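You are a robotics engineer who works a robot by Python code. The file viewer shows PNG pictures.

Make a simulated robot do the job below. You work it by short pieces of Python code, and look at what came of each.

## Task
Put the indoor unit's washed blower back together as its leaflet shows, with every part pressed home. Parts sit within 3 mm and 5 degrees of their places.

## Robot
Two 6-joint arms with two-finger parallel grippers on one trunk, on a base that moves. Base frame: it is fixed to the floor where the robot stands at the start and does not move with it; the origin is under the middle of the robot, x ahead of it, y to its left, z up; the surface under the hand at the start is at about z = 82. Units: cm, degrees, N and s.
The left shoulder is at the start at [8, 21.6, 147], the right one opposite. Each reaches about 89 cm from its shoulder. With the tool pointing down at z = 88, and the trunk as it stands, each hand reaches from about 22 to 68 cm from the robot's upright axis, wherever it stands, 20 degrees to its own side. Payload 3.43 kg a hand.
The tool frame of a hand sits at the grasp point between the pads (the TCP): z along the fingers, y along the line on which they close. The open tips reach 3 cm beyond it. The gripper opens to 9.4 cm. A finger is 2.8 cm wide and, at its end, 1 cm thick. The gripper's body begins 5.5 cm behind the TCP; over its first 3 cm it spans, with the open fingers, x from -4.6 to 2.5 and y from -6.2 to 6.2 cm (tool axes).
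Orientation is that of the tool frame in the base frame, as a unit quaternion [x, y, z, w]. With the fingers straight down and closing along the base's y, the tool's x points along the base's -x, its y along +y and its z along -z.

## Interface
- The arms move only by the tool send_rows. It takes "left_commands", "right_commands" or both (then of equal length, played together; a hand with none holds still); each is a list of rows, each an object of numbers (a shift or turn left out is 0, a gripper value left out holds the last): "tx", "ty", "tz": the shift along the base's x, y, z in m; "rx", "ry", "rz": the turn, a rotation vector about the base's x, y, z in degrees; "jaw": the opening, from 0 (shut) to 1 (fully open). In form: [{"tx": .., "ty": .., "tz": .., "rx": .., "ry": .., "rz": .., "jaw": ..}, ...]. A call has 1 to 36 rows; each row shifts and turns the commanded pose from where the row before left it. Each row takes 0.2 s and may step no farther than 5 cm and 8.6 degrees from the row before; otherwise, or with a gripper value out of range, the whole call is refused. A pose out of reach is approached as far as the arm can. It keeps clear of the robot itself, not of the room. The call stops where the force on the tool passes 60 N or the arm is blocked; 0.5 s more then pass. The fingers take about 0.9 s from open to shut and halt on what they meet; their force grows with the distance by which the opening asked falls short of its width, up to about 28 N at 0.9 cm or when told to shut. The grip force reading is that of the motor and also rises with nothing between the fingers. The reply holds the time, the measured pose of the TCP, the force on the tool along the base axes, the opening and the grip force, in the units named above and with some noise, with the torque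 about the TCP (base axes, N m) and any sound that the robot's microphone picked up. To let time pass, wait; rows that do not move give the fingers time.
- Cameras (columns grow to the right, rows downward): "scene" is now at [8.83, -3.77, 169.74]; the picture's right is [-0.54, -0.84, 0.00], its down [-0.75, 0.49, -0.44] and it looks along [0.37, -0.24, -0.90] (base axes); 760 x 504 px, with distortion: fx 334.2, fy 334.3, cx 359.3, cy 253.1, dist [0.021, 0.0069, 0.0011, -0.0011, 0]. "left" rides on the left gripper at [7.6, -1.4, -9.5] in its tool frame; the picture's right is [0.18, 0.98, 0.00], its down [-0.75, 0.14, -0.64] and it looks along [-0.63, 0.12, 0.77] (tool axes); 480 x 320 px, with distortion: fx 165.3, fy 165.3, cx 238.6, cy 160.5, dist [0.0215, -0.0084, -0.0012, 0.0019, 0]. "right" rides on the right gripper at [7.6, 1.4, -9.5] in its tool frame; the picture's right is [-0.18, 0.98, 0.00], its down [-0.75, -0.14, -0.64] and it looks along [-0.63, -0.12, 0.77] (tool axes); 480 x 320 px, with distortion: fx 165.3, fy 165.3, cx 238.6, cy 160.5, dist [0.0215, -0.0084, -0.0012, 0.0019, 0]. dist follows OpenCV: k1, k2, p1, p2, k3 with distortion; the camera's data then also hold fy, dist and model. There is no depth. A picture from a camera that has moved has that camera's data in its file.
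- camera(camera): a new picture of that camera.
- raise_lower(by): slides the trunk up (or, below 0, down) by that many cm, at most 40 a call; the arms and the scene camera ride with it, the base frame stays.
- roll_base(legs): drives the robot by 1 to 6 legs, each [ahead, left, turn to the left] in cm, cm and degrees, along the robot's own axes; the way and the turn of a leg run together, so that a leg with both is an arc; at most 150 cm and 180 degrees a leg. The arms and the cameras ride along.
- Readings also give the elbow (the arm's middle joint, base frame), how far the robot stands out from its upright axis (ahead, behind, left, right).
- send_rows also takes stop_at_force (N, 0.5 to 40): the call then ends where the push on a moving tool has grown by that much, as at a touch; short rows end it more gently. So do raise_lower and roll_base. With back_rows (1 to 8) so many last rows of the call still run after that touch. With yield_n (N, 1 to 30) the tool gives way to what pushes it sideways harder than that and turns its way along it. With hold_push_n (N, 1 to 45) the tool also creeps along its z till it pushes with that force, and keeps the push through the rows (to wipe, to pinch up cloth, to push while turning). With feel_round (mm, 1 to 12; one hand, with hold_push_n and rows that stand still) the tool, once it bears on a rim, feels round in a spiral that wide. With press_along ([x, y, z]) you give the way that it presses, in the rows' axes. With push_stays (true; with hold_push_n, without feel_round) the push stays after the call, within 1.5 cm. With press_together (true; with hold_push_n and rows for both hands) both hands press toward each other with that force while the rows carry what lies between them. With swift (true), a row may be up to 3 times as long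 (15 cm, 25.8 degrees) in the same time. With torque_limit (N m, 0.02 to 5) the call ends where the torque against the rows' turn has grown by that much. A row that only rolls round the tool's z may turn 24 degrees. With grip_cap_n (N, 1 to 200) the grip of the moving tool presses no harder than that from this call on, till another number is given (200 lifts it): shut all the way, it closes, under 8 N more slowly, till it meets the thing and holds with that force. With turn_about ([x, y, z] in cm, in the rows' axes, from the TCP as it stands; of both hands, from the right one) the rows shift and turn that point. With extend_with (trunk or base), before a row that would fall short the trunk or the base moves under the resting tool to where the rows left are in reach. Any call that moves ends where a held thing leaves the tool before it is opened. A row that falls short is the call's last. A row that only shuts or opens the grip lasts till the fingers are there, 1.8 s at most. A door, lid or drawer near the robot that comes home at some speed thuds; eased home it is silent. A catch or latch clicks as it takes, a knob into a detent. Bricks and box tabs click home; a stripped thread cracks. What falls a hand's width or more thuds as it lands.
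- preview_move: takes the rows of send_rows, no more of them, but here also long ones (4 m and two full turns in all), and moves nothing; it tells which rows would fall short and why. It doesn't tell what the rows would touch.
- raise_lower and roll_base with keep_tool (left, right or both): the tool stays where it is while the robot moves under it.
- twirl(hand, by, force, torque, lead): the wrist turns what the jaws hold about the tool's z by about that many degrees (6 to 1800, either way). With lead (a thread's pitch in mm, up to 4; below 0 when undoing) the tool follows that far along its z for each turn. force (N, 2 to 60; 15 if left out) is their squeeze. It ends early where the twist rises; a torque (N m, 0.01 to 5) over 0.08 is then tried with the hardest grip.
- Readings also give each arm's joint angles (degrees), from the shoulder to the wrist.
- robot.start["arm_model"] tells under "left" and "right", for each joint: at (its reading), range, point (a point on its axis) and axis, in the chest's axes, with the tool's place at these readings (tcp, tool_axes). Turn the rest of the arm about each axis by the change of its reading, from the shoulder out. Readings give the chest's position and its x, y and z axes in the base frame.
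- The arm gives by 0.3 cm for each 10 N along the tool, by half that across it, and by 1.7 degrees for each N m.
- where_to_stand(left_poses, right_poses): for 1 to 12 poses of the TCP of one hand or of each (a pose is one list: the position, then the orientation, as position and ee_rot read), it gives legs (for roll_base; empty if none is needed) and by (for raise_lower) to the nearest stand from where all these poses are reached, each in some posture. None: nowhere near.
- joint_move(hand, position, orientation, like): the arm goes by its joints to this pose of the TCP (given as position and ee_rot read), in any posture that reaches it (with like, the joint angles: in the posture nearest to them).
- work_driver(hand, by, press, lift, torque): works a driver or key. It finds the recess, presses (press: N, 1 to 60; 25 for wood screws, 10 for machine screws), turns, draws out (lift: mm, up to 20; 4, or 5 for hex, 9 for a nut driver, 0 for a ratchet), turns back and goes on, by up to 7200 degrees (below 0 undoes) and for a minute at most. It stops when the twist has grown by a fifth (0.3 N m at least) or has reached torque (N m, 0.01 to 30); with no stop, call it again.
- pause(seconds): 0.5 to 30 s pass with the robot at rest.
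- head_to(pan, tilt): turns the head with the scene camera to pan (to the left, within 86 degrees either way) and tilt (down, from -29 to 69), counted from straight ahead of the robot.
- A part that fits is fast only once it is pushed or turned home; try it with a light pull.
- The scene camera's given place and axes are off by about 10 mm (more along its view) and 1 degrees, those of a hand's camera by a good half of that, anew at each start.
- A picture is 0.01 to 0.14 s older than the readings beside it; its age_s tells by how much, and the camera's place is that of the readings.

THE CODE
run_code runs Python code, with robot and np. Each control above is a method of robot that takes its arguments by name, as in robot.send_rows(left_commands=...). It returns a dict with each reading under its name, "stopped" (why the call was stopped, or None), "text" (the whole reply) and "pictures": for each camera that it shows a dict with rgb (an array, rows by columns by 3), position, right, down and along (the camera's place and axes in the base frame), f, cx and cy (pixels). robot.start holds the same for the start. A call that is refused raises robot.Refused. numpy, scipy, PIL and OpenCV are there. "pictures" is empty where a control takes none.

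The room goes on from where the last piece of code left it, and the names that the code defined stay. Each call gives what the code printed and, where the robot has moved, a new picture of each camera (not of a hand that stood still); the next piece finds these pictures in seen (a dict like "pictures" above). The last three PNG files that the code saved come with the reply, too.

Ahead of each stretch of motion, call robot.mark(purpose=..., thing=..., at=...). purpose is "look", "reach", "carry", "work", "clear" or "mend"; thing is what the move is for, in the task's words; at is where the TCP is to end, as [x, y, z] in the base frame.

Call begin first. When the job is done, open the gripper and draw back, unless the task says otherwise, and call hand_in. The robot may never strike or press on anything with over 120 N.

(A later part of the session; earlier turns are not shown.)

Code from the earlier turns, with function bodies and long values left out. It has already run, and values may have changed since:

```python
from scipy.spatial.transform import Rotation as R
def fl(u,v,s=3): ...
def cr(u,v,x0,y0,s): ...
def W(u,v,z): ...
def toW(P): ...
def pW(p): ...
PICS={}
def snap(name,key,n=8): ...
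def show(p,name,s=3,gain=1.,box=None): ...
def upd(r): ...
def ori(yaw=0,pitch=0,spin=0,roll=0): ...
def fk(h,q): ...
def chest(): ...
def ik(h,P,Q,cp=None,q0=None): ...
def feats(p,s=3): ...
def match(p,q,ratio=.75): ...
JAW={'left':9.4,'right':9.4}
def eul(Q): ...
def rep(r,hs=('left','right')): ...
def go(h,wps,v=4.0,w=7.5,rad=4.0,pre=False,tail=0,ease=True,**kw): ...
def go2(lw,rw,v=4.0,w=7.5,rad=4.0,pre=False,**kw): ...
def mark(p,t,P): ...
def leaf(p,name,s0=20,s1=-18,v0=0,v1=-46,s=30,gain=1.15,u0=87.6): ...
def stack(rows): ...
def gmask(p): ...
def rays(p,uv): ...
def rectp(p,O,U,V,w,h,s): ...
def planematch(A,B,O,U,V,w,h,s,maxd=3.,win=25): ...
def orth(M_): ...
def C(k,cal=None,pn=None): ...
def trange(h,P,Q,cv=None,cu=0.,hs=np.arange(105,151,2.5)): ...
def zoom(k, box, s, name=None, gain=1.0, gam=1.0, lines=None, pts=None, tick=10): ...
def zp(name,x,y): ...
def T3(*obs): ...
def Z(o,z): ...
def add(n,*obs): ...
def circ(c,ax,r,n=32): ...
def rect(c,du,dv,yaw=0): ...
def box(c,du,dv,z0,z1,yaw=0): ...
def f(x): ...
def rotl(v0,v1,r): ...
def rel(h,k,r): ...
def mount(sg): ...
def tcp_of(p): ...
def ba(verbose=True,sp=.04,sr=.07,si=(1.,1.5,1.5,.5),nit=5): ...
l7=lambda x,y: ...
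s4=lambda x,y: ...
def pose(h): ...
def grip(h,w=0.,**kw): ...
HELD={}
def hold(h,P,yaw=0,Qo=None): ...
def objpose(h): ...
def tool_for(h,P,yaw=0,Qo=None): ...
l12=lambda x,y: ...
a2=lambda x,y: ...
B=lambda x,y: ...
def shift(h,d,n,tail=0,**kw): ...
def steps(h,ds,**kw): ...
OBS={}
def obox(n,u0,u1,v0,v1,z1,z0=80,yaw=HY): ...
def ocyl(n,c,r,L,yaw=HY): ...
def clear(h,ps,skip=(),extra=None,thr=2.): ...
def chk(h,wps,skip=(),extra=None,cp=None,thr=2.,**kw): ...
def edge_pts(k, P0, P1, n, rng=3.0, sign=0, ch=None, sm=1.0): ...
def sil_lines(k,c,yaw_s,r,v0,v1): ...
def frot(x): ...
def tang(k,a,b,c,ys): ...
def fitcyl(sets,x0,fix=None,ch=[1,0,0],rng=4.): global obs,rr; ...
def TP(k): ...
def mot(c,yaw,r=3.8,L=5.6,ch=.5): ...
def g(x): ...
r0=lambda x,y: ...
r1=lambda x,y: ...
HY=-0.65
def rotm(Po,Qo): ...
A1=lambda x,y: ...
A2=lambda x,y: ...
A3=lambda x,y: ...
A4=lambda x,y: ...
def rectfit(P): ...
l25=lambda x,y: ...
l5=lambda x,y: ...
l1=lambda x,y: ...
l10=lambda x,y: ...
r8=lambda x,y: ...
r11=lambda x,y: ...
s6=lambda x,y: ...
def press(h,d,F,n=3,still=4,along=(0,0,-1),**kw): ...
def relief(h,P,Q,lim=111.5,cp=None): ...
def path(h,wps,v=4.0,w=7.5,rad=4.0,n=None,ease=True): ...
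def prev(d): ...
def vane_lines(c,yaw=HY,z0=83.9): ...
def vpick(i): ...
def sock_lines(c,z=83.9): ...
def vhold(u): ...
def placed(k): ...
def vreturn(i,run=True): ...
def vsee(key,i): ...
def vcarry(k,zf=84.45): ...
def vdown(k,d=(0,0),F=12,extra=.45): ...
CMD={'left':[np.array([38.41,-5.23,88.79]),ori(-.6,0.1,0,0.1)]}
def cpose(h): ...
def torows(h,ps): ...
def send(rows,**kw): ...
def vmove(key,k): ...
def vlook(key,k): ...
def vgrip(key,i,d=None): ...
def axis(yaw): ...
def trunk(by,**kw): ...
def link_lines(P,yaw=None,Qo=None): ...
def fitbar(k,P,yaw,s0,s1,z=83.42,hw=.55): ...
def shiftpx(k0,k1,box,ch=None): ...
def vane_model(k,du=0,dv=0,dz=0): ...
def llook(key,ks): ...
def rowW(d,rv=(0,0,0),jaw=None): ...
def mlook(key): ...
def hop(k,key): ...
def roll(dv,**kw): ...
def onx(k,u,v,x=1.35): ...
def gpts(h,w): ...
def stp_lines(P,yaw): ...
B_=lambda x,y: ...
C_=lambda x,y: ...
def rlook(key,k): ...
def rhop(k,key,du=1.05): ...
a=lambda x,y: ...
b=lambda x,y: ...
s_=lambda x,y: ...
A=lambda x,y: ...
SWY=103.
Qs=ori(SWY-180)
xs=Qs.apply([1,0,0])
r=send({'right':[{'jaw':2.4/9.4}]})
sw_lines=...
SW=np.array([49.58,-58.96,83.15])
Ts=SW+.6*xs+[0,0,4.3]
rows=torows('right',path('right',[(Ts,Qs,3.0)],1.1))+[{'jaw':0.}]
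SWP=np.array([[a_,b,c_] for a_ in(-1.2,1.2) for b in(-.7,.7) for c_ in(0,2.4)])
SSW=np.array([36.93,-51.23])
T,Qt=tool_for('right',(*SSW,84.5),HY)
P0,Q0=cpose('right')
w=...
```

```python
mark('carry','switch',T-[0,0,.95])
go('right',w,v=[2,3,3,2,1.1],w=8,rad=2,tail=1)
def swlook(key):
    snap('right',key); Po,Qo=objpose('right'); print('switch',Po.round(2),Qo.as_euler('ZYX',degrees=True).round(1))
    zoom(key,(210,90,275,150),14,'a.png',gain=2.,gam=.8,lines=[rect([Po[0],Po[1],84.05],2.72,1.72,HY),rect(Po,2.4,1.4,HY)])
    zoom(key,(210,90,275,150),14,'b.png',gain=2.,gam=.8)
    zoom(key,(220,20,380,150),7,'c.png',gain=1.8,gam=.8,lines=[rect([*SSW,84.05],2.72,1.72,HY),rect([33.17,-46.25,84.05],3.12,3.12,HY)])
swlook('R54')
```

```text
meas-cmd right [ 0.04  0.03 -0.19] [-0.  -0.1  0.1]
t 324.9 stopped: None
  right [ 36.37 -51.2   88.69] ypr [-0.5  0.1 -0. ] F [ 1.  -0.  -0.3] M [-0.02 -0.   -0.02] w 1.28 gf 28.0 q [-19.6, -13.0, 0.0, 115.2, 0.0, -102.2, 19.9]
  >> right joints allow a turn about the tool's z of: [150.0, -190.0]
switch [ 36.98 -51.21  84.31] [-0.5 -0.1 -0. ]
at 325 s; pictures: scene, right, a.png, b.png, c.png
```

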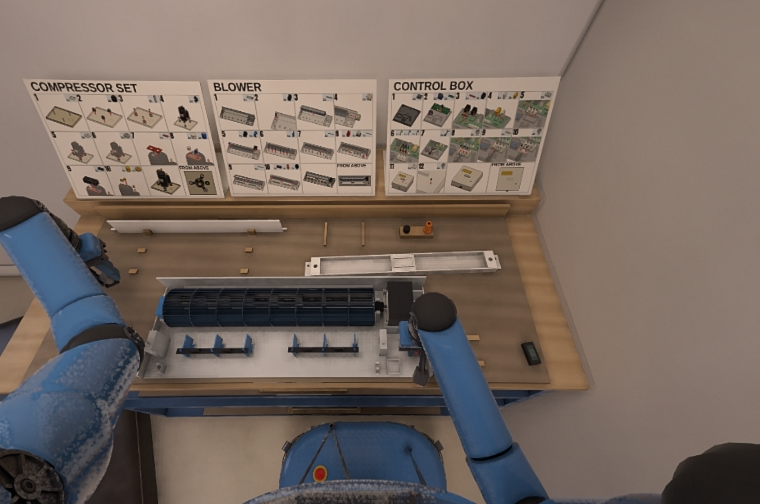

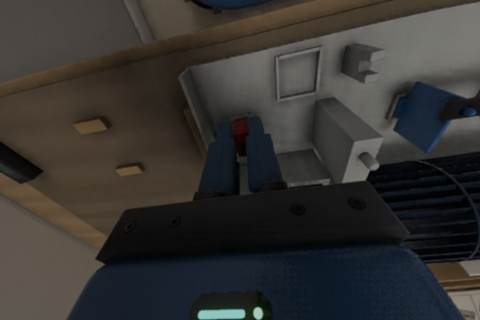

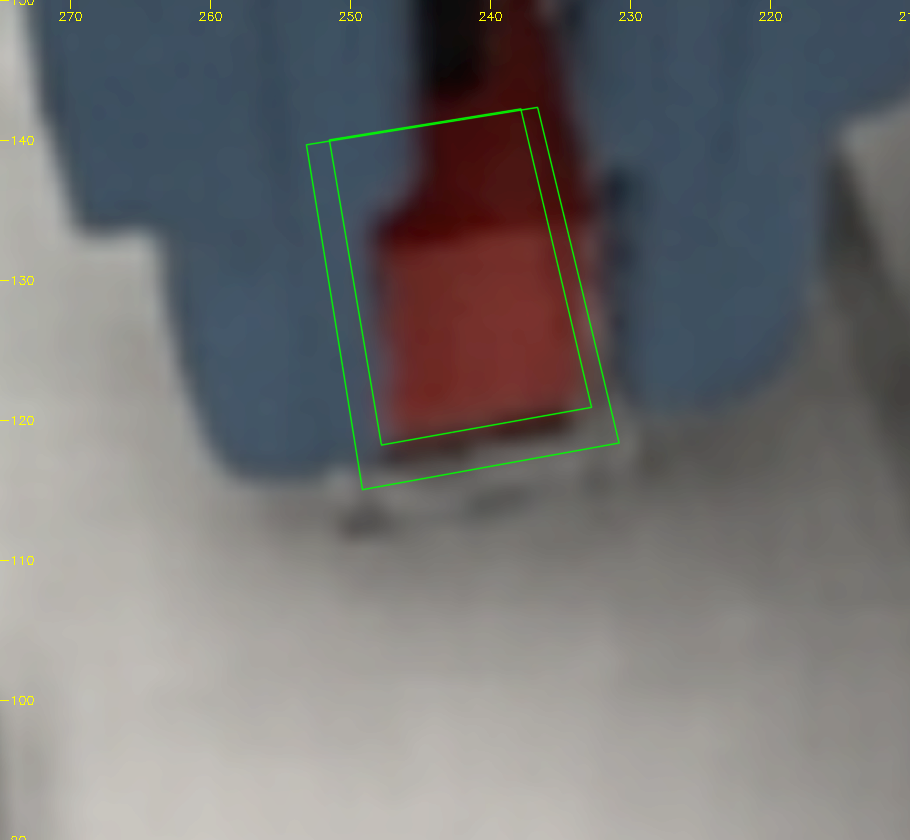

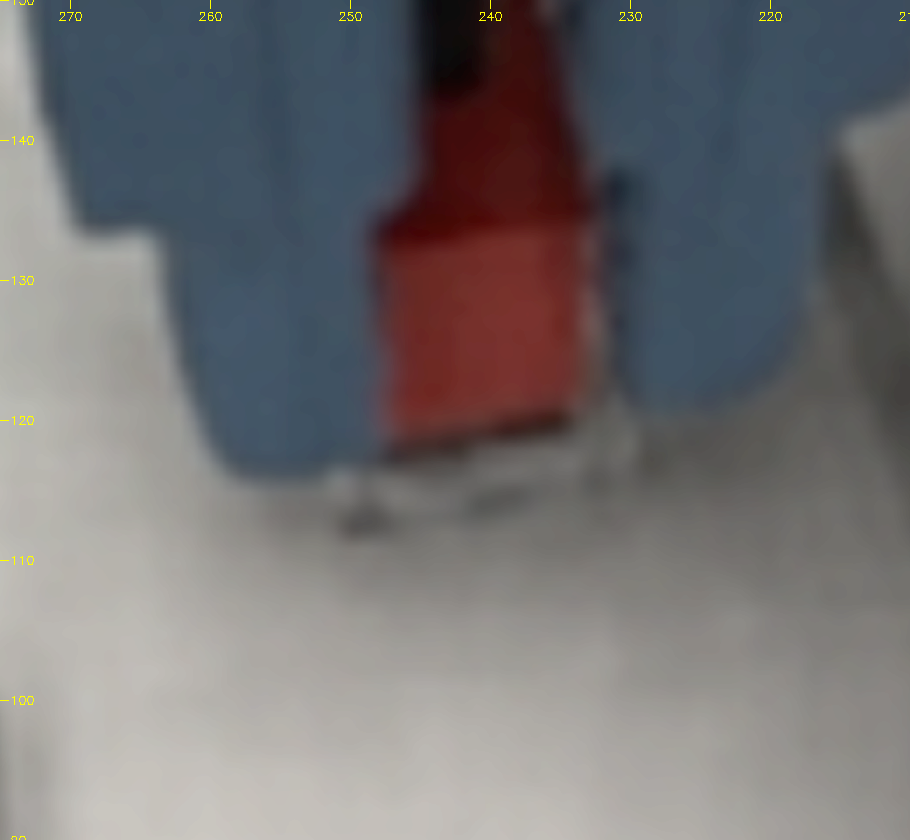

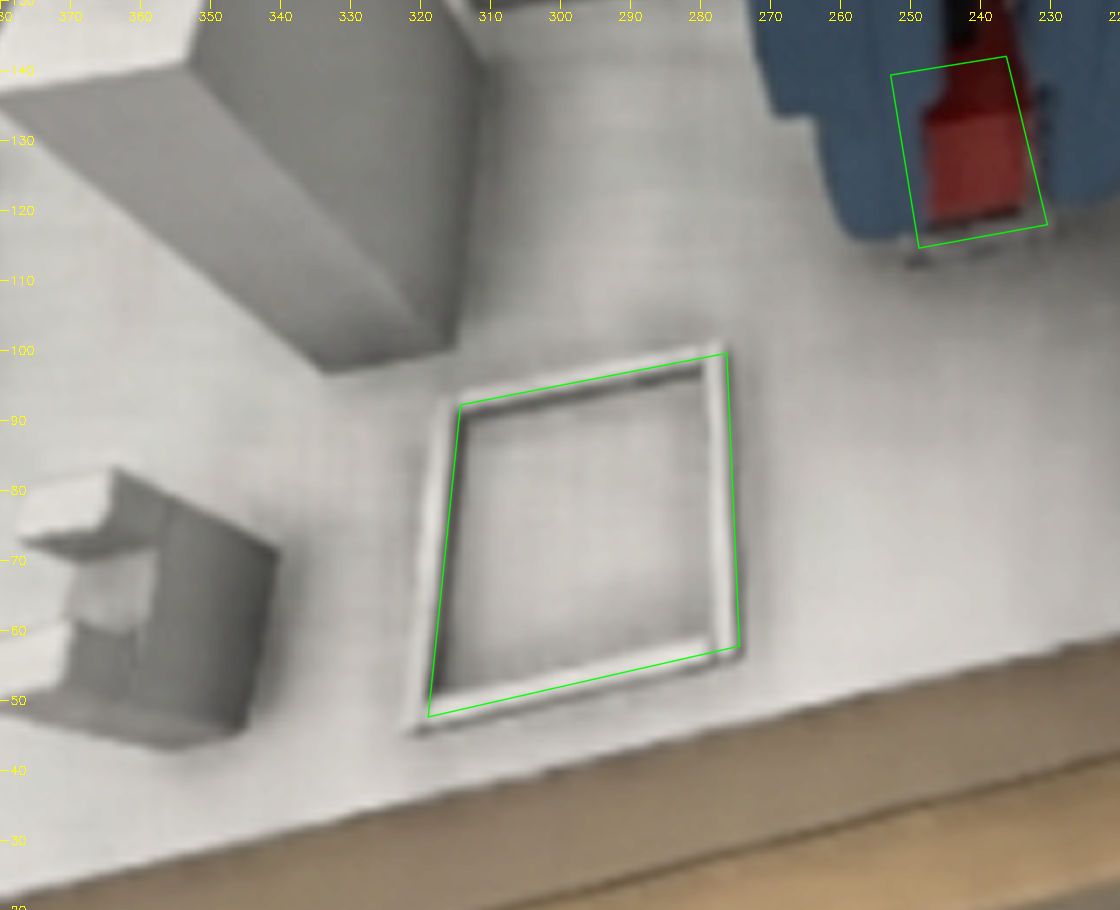

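```python
mark('work','switch',(36.35,-51.2,87.95))
r=send({'right':[rowW((.02,.04,-.2))]+[rowW((0,0,-.25))]*6},stop_at_force=12)
swlook('R55')
```

```text
meas-cmd right [0.1  0.08 0.  ] [-0.2  0.1  0. ]
t 326.8 stopped: stopped in row 7 (right hand): the force on the tool changed by as much as was asked; the commanded pose now lies on the row's line, as far along as the tool got
  right [ 36.45 -51.1   87.91] ypr [-0.6 -0.1 -0.2] F [1.2 0.  0.8] M [-0.12  0.08  0.02] w 1.28 gf 27.7 q [-19.8, -12.9, 0.0, 113.7, -0.2, -100.7, 20.0]
  >> right joints allow a turn about the tool's z of: [150.0, -190.0]
  >> heard: snap
  >> stopped in row 7 (right hand): the force on the tool changed by as much as was asked; the commanded pose now lies on the row's line, as far along as the tool got
switch [ 37.05 -51.13  83.53] [-0.6  0.1 -0.2]
at 327 s; pictures: scene, right, a.png, b.png, c.png
```

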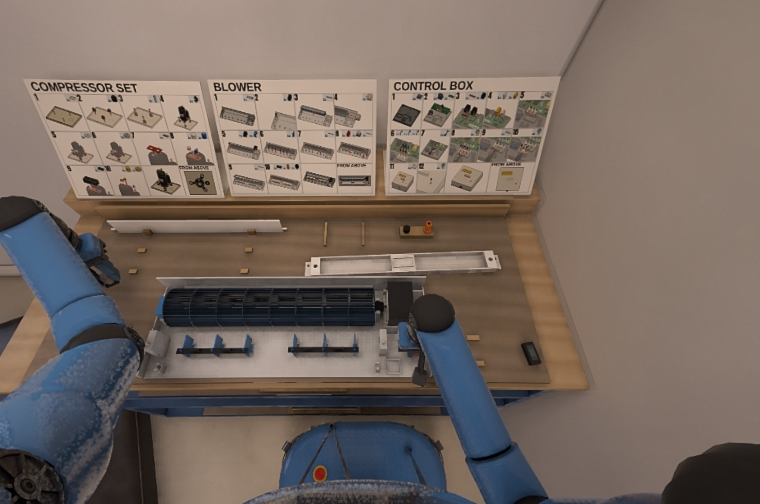

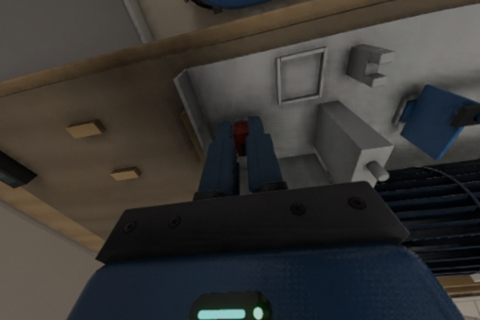

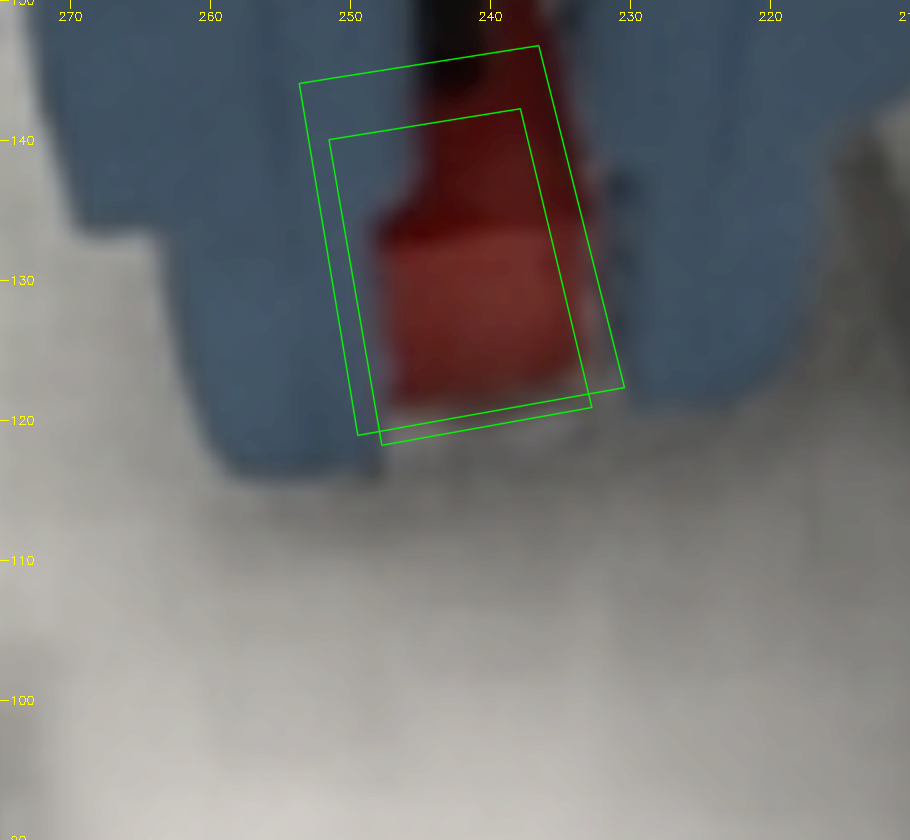

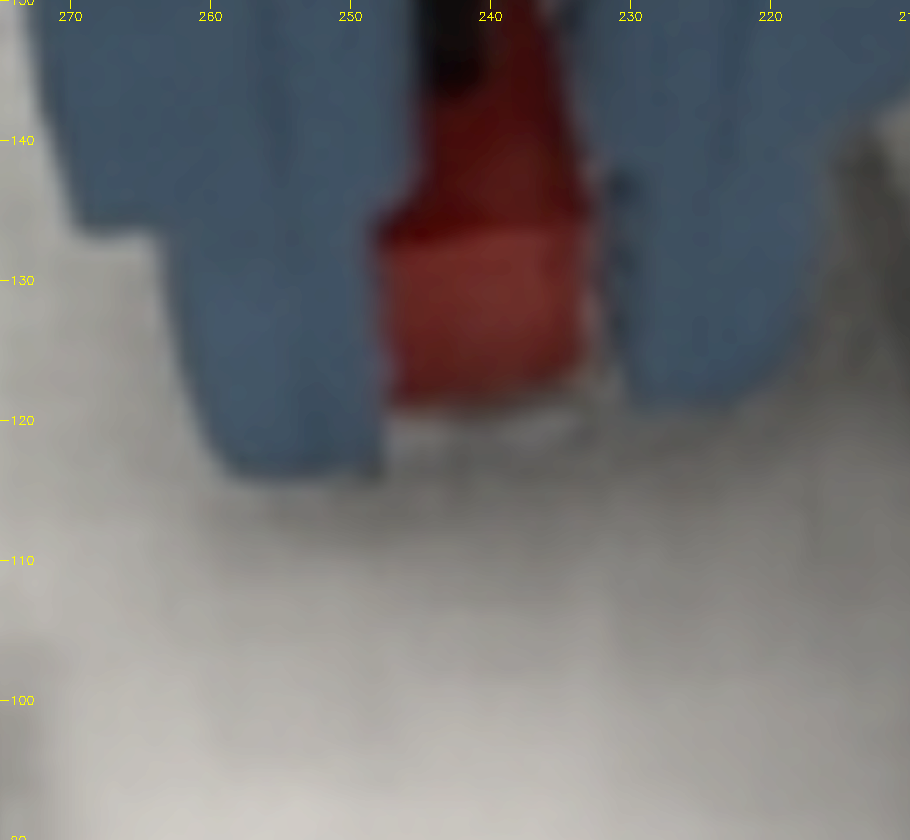

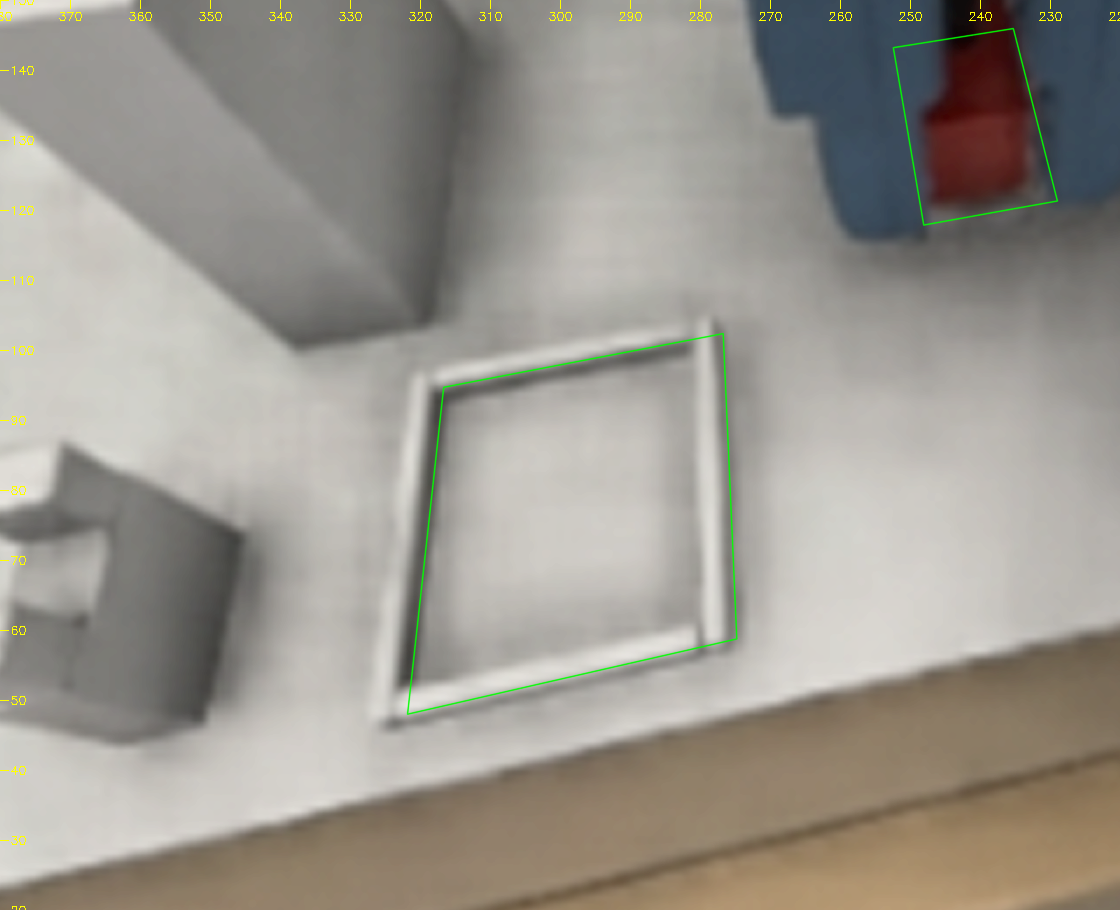

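```python
zoom('L75',(215,95,280,160),15,'s75')
cs=[Z(zp('s75',*p),83.15) for p in[(266,741),(730,828)]]; d=cs[0]-cs[1]; print(cs,np.linalg.norm(d).round(2),np.degrees(np.arctan2(d[1],d[0]))-90)
E=edge_pts('L75',cs[0]+(cs[1]-cs[0])*.1,cs[0]+(cs[1]-cs[0])*.9,20,rng=2); X=np.array([Z(e[:3],83.15) for e in E]); m=X.mean(0); vv=np.linalg.svd(X-m)[2][0]; yy=(np.degrees(np.arctan2(vv[1],vv[0]))%180)-90; print('edge yaw',yy)
Pt,Qt=tcp_of(PICS['L75']); print(Pt,eul(Qt))
cen=(cs[0]+cs[1])/2+1.38*R.from_euler('z',yy,degrees=True).apply([1,0,0]); t=Qt.inv().apply(cen-Pt); print('in hand',t.round(2))
print('can',[Qt.inv().apply(Z(zp('s75',*p),85.85)-Pt).round(2) for p in[(530,120),(520,533)]])
```

```text
[array([50.19, 20.51, 83.15]), array([51.51, 18.14, 83.15])] 2.71 29.116146266078943
edge yaw 29.524887987617205
[52.01265607 19.98926867 87.28816295] [29.1  0.  -0.2]
in hand [-0.04  0.01  4.14]
can [array([-1.34,  0.32,  1.44]), array([ 1.17, -0.19,  1.44])]
at 327 s; pictures: none, as the robot has not moved
```

```python
HELD['left']=(np.array([-.06,0,4.14]),ori(-.3).inv())
STPP=np.array([[a_,b,c_] for a_ in(-1.4,1.4) for b in(-1.4,1.4) for c_ in(0,2.7)])
OBS.pop('stepper',None); obox('switch',35.8,38.2,-51.9,-50.45,87.0)
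obox('forkR',31.95,33.75,-42.95,-42.1,86.5); 
SST=np.array([33.2,-46.2])
T,Qt=tool_for('left',(*SST,84.55),HY); print(T,eul(Qt))
CMD['left'][0]+=[.03,0,-.3]
lw=[(np.array([40,16,98.3]),ori(15),None),(np.array([34,4,98.]),Qt,None),(np.array([T[0],-42,96.5]),Qt,None),(T+[0,0,3.5],Qt,None),(T,Qt,None)]
P0,Q0=cpose('right')
rw=[(P0+[-.2,0,5.5],Q0,2.6),(np.array([39,-60,100.]),ori(-20),4),(np.array([60.2,-78,106.]),ori(-88.3),7.5)]
JAW['right']=2.6
chk('left',lw,extra=STPP,v=[3.5,4,4,3,1.3],rad=3,thr=2.5); chk('right',rw,v=[2,4,4],rad=3,thr=2.5)
n=len(path('left',lw,[3.5,4,4,3,1.3],rad=3)); pl=path('left',lw,[3.5,4,4,3,1.3],rad=3); pr=path('right',rw,[2,4,4],rad=3)
print(n,len(pr),min(np.linalg.norm(a[0]-b[0]) for a,b in zip(pl,pr)))
print(robot.preview_move(left_commands=torows('left',pl),right_commands=torows('right',pr)+[{'tx':0.}]*(n-len(pr)))['text'])
```

```text
[ 33.14000825 -46.19900521  88.69      ] [-1. -0.  0.]
left 24 rows; short: [] end q [ -52.3    1.9    0.   100.     0.  -101.9   51.7] clear {'postR': (0.58, 21, 'held'), 'pegR': (1.73, 19, 'held'), 'forkR': (1.85, 23, 'held'), 'table': (1.4, 23, 'held')}
right 16 rows; short: [] end q [  19.5   28.5    0.    93.9    0.  -112.9   68.5] clear {'table': (2.2, 0, 'finger'), 'wallR': (0.97, 0, 'finger'), 'cover': (0.91, 0, 'body'), 'switch': (0.52, 0, 'finger')}
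24 16 55.59212402804502
every row is in reach
at 327 s; pictures: scene
```

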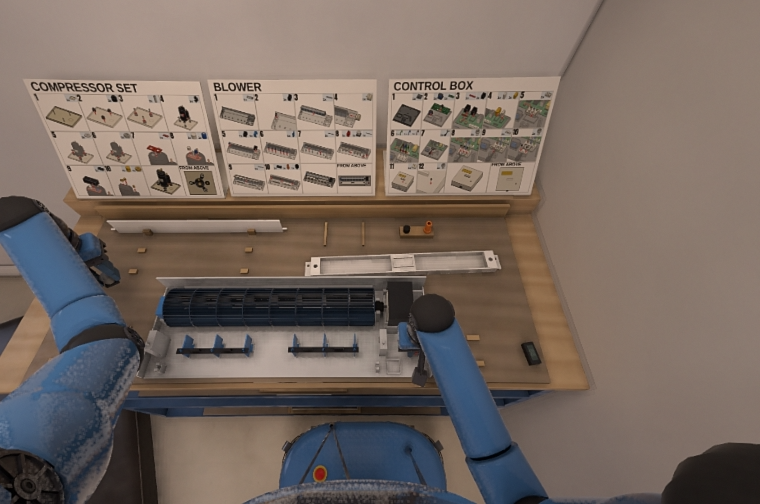

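```python
lw=[(np.array([40,16,98.3]),ori(15),None),(np.array([33.5,4,98.]),Qt,None),(np.array([T[0]-.6,-44,97]),Qt,None),(T+[-.25,-.2,3.5],Qt,None),(T,Qt,None)]
mark('clear','switch',P0+[-.2,0,5.5])
r=send({'right':[{'jaw':2.6/9.4}]})
assert 'heard' not in r
pl=path('left',lw,[3.5,4,4,3,1.2],rad=3); pr=path('right',rw,[2,4,4],rad=3); n=len(pl)+1
mark('carry','stepper motor',T-[0,0,1.])
r=send({'left':torows('left',pl)+[{'tx':0.}],'right':torows('right',pr)+[{'tx':0.}]*(n-len(pr))})
def stlook(key):
    snap('left',key); Po,Qo=objpose('left'); print('stepper',Po.round(2),Qo.as_euler('ZYX',degrees=True).round(1))
    zoom(key,(210,85,290,150),14,'a.png',gain=1.2,gam=.8,lines=[rect([Po[0],Po[1],84.05],3.15,3.15,HY),rect(Po,2.75,2.75,HY)])
    zoom(key,(210,85,290,150),14,'b.png',gain=1.2,gam=.8)
stlook('L77'); snap('right','R56'); snap('scene','S37')
```

```text
meas-cmd right [ 0.03  0.16 -0.02] [-0.   0.   0.2]
t 327.5 stopped: None
  right [ 36.38 -51.03  87.89] ypr [-0.5 -0.  -0. ] F [-0.  -0.8  0.5] M [-0.02  0.02  0.01] w 2.59 gf 0.1 q [-19.9, -13.1, 0.0, 113.7, 0.0, -100.6, 20.2]
  >> right joints allow a turn about the tool's z of: [150.0, -190.0]
  meas-cmd left [-0.02 -0.01  0.17] [-0.2 -0.1 -0.1]
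  meas-cmd right [0.15 0.15 0.05] [-0.1 -0.1 -0.3]
t 332.8 stopped: None
  left [ 33.12 -46.21  88.86] ypr [-1.   0.1 -0.2] F [-0.4 -0.3 -0.1] M [ 0.05 -0.02  0.  ] w 2.46 gf 28.3 q [-52.3, 1.6, 0.0, 100.6, -0.1, -102.0, 51.6]
  right [ 60.35 -77.85 106.05] ypr [-88.9   3.6   8.9] F [ 1.  -0.4 -0.2] M [ 0.02 -0.03  0.  ] w 7.5 gf 0.1 q [19.0, 28.6, 0.0, 94.2, -0.2, -113.3, 69.1]
  >> left joints allow a turn about the tool's z of: [220.0, -120.0]
  >> right joints allow a turn about the tool's z of: [100.0, -240.0]
stepper [ 33.18 -46.22  84.72] [-0.7 -0.1 -0.2]
at 333 s; pictures: scene, right, left, a.png, b.png
```

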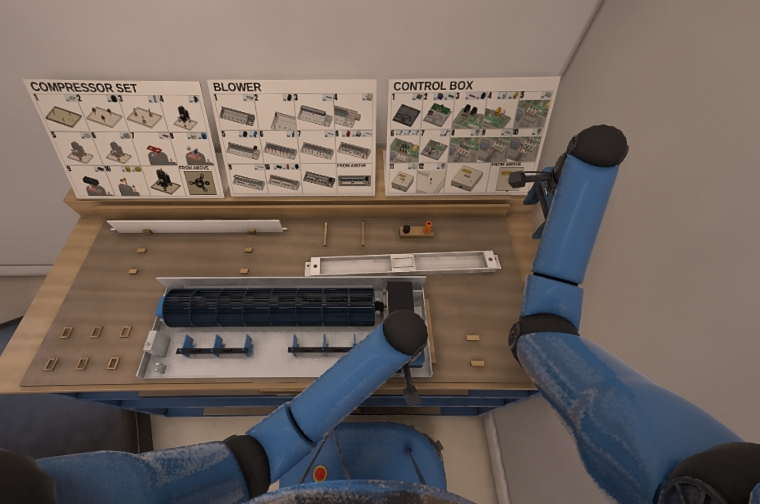

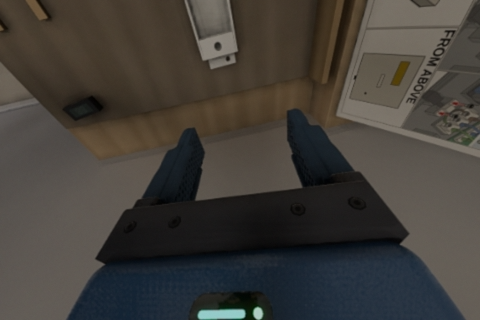

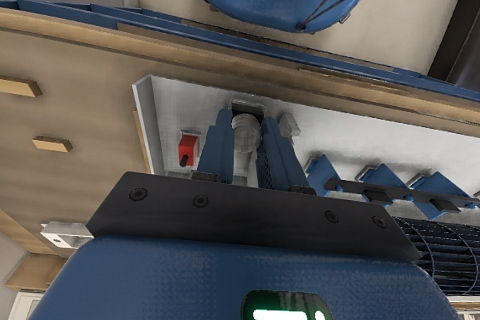

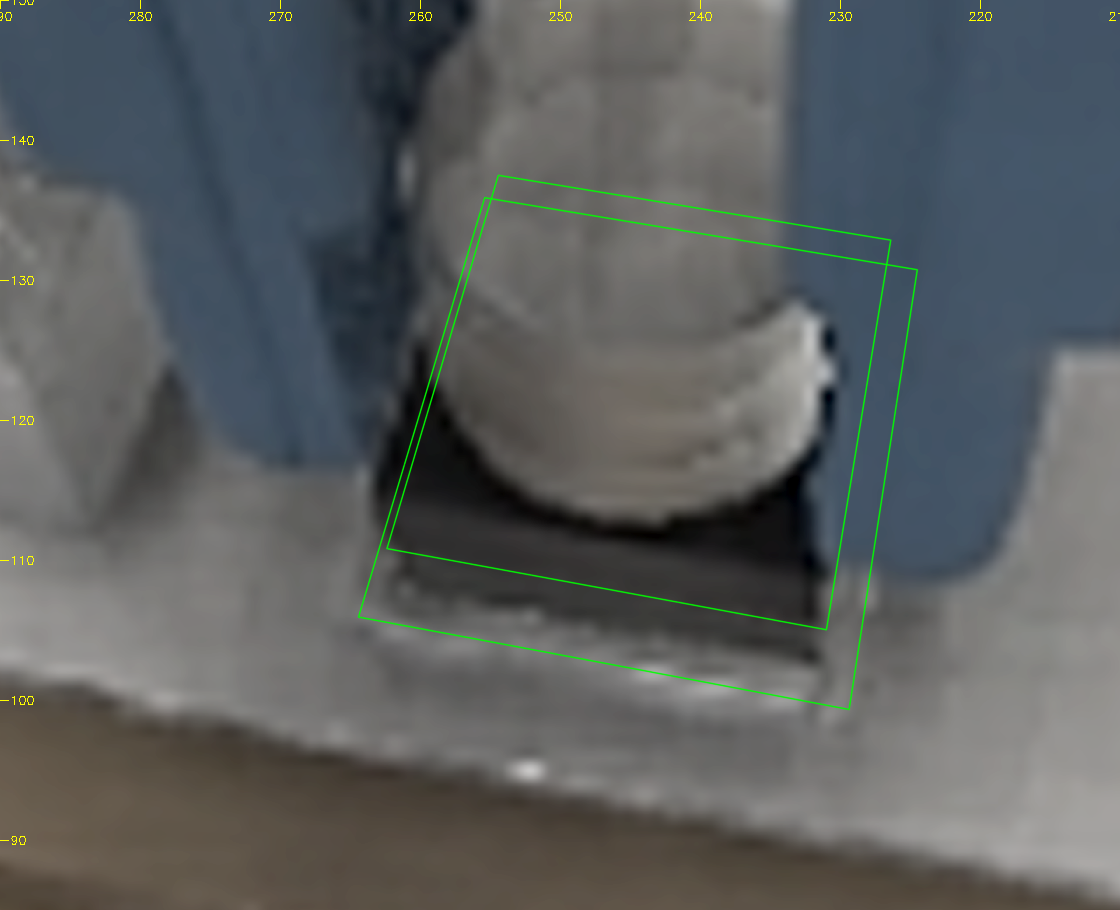

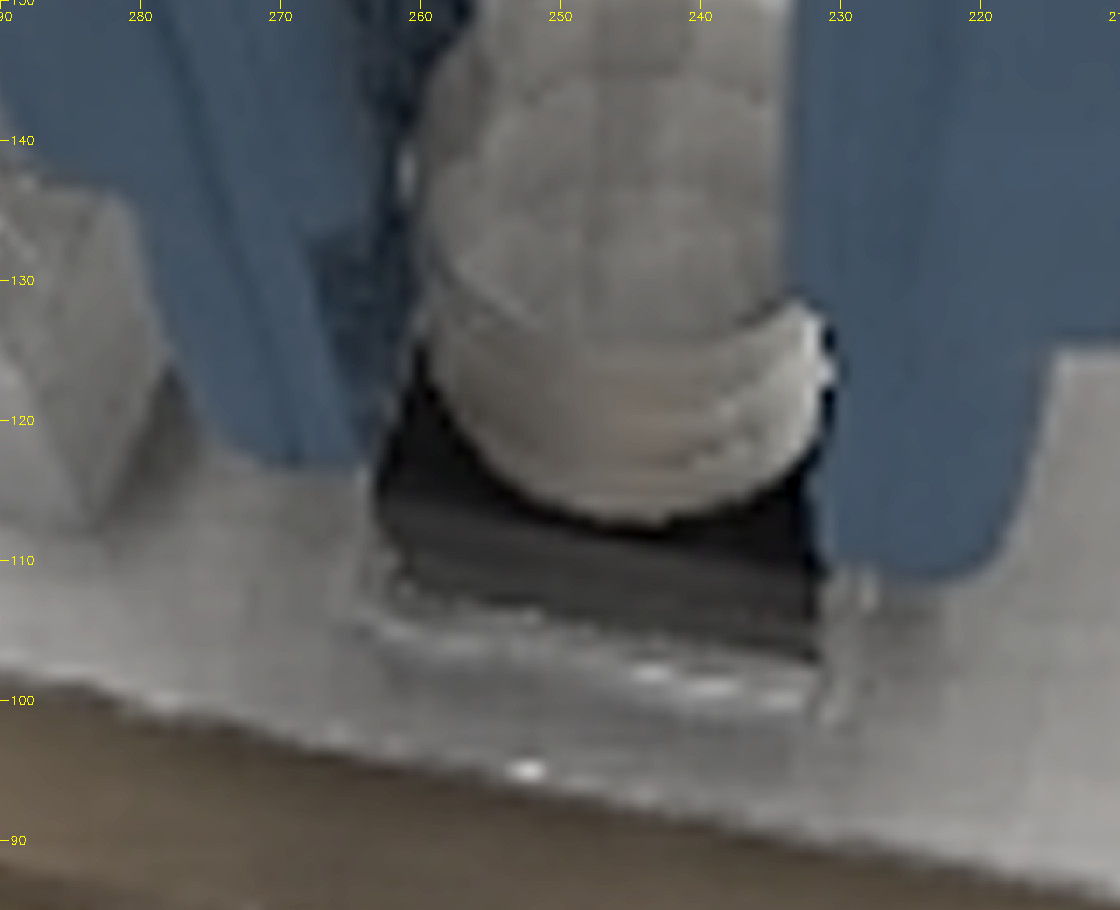

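```python
mark('work','stepper motor',(33.12,-46.21,87.7))
r=send({'left':[rowW((0,0,-.25))]*7},stop_at_force=12)
stlook('L78')
```

```text
meas-cmd left [-0.07 -0.04  0.  ] [ 0.1 -0.6 -0. ]
t 334.6 stopped: stopped in row 6 (left hand): the force on the tool changed by as much as was asked; the commanded pose now lies on the row's line, as far along as the tool got
  left [ 33.07 -46.24  88.18] ypr [-1.   0.6  0.1] F [2.1 1.2 1.4] M [ 0.04 -0.09  0.02] w 2.46 gf 28.0 q [-52.6, 1.5, 0.0, 99.7, -0.5, -100.7, 52.1]
  >> left joints allow a turn about the tool's z of: [220.0, -120.0]
  >> stopped in row 6 (left hand): the force on the tool changed by as much as was asked; the commanded pose now lies on the row's line, as far along as the tool got
stepper [ 33.17 -46.24  84.04] [-0.7 -0.6  0.1]
at 335 s; pictures: scene, left, a.png, b.png
```

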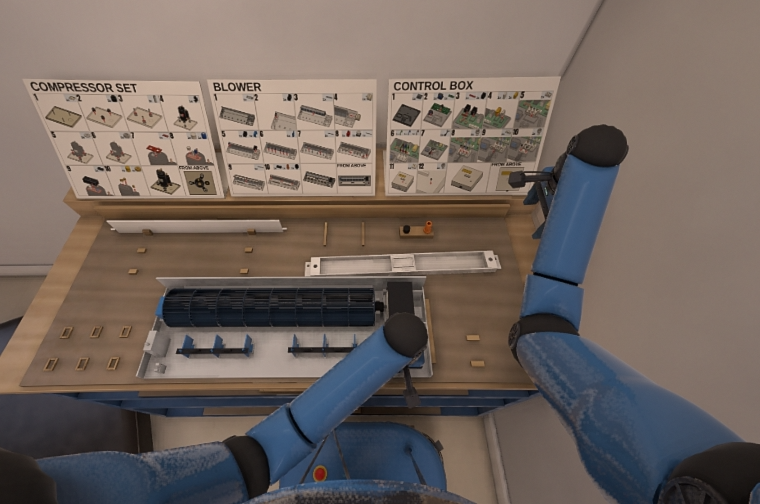

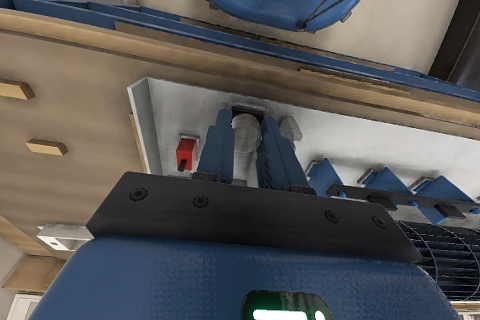

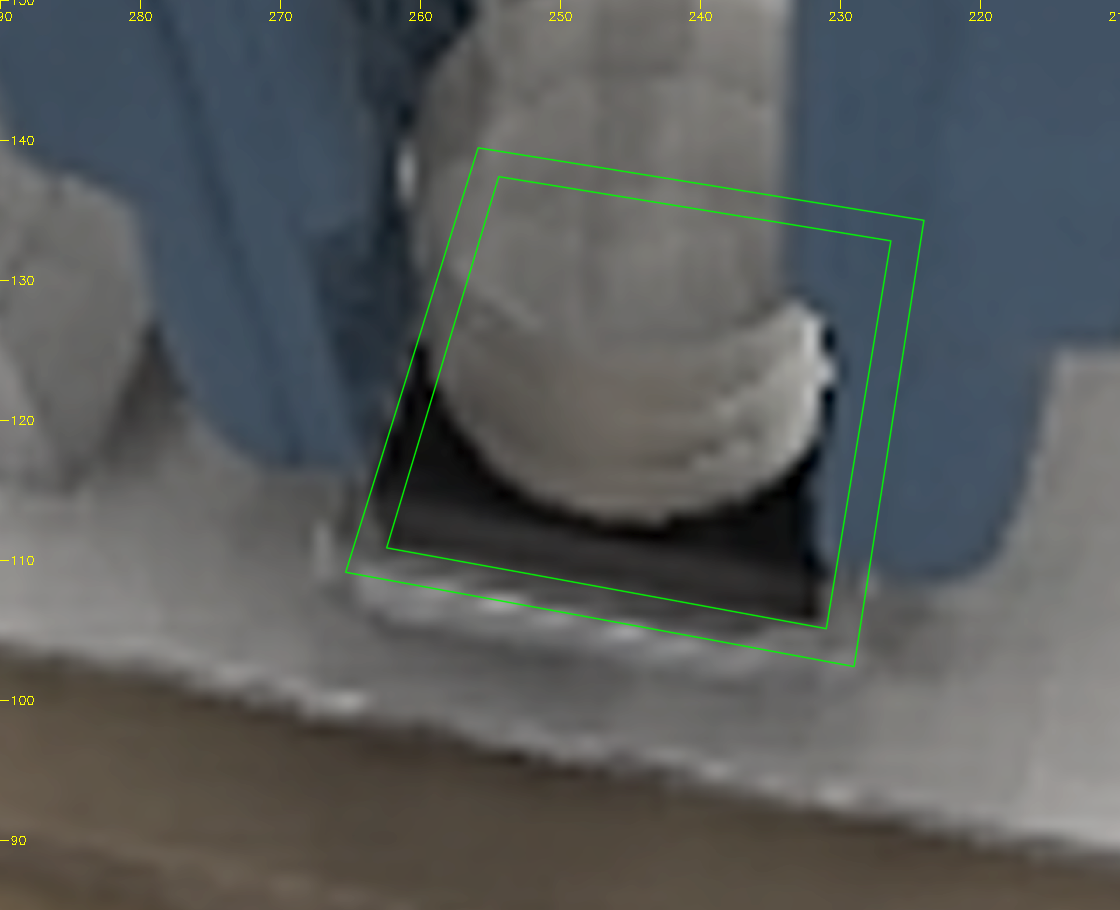

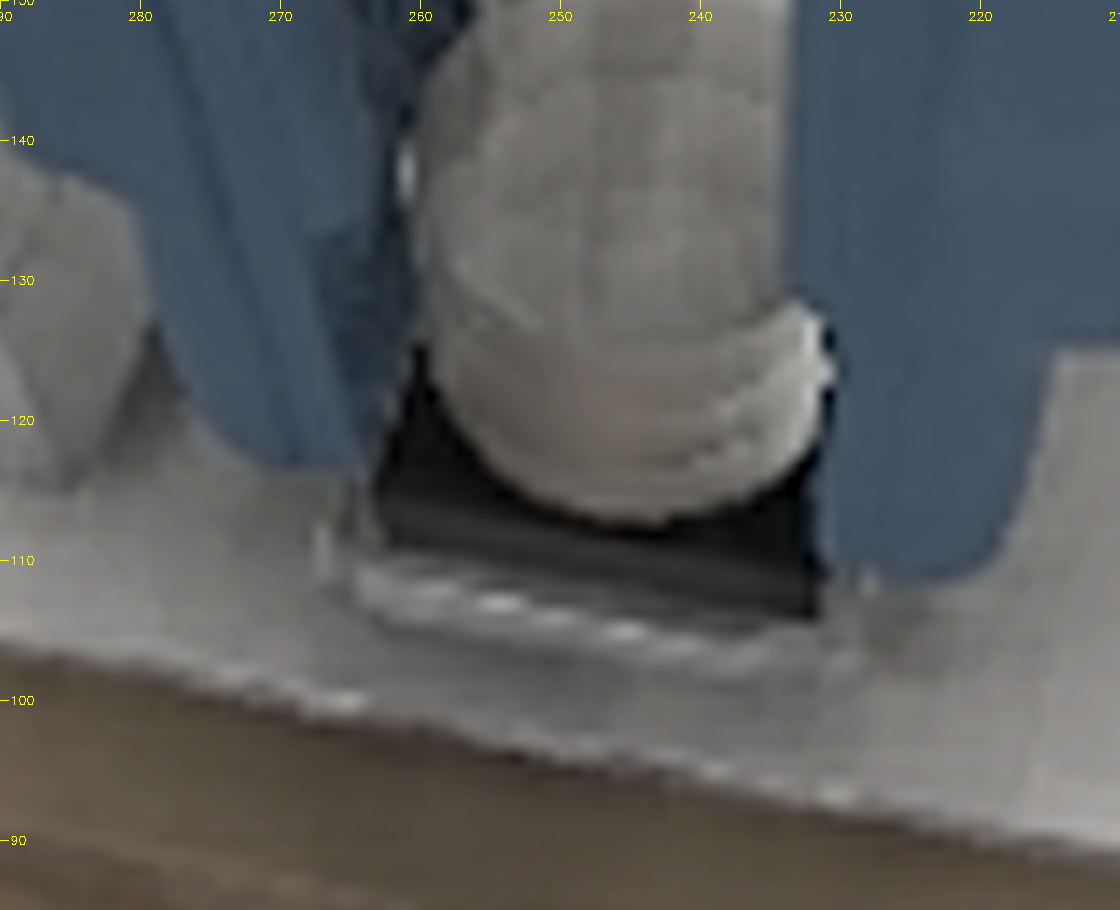

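```python
stlook('L79'); print(pose('left')[0], eul(pose('left')[1]), cpose('left')[0])
zoom('L79',(0,0,480,320),2.5,'c.png',gain=1.1,gam=.85,tick=40)
print(sorted(PICS.keys()))
print(C('L79')['position'])
```

```text
stepper [ 33.17 -46.24  84.04] [-0.7 -0.6  0.1]
[ 33.06757582 -46.24300895  88.18221048] [-1.   0.6  0.1] [ 33.14000825 -46.19900521  88.18221048]
['L0', 'L1', 'L10', 'L11', 'L12', 'L13', 'L14', 'L15', 'L16', 'L17', 'L18', 'L19', 'L2', 'L20', 'L21', 'L22', 'L23', 'L24', 'L25', 'L26', 'L27', 'L28', 'L29', 'L3', 'L30', 'L31', 'L32', 'L33', 'L34', 'L35', 'L36', 'L37', 'L38', 'L39', 'L4', 'L40', 'L41', 'L42', 'L43', 'L44', 'L45', 'L46', 'L47', 'L48', 'L49', 'L5', 'L50', 'L51', 'L52', 'L53', 'L54', 'L55', 'L56', 'L57', 'L58', 'L59', 'L6', 'L60', 'L61', 'L62', 'L63', 'L64', 'L65', 'L66', 'L67', 'L68', 'L69', 'L7', 'L70', 'L71', 'L72', 'L73', 'L74', 'L75', 'L76', 'L77', 'L78', 'L79', 'L8', 'L9', 'R0', 'R1', 'R10', 'R11', 'R12', 'R13', 'R14', 'R15', 'R16', 'R17', 'R18', 'R19', 'R2', 'R20', 'R21', 'R22', 'R23', 'R24', 'R25', 'R26', 'R27', 'R28', 'R29', 'R3', 'R30', 'R31', 'R32', 'R33', 'R34', 'R35', 'R36', 'R37', 'R38', 'R39', 'R4', 'R40', 'R41', 'R42', 'R43', 'R44', 'R45', 'R46', 'R47', 'R48', 'R49', 'R5', 'R50', 'R51', 'R52', 'R53', 'R54', 'R55', 'R56', 'R6', 'R7', 'R8', 'R9', 'S0', 'S1', 'S10', 'S11', 'S12', 'S13', 'S14', 'S15', 'S16', 'S17', 'S18', 'S19', 'S2', 'S20', 'S21', 'S22', 'S23', 'S24', 'S25', 'S26', 'S27', 'S28', 'S29', 'S3', 'S30', 'S31', 'S32', 'S33', 'S34', 'S35', 'S36', 'S37', 'S4', 'S5', 'S6', 'S7', 'S8', 'S9', 'TL23', 'TL72', 'TR27', 'Tleft', 'Tright']
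[ 26.04309189 -47.97399152  97.79368094]
at 335 s; pictures: a.png, b.png, c.png
```

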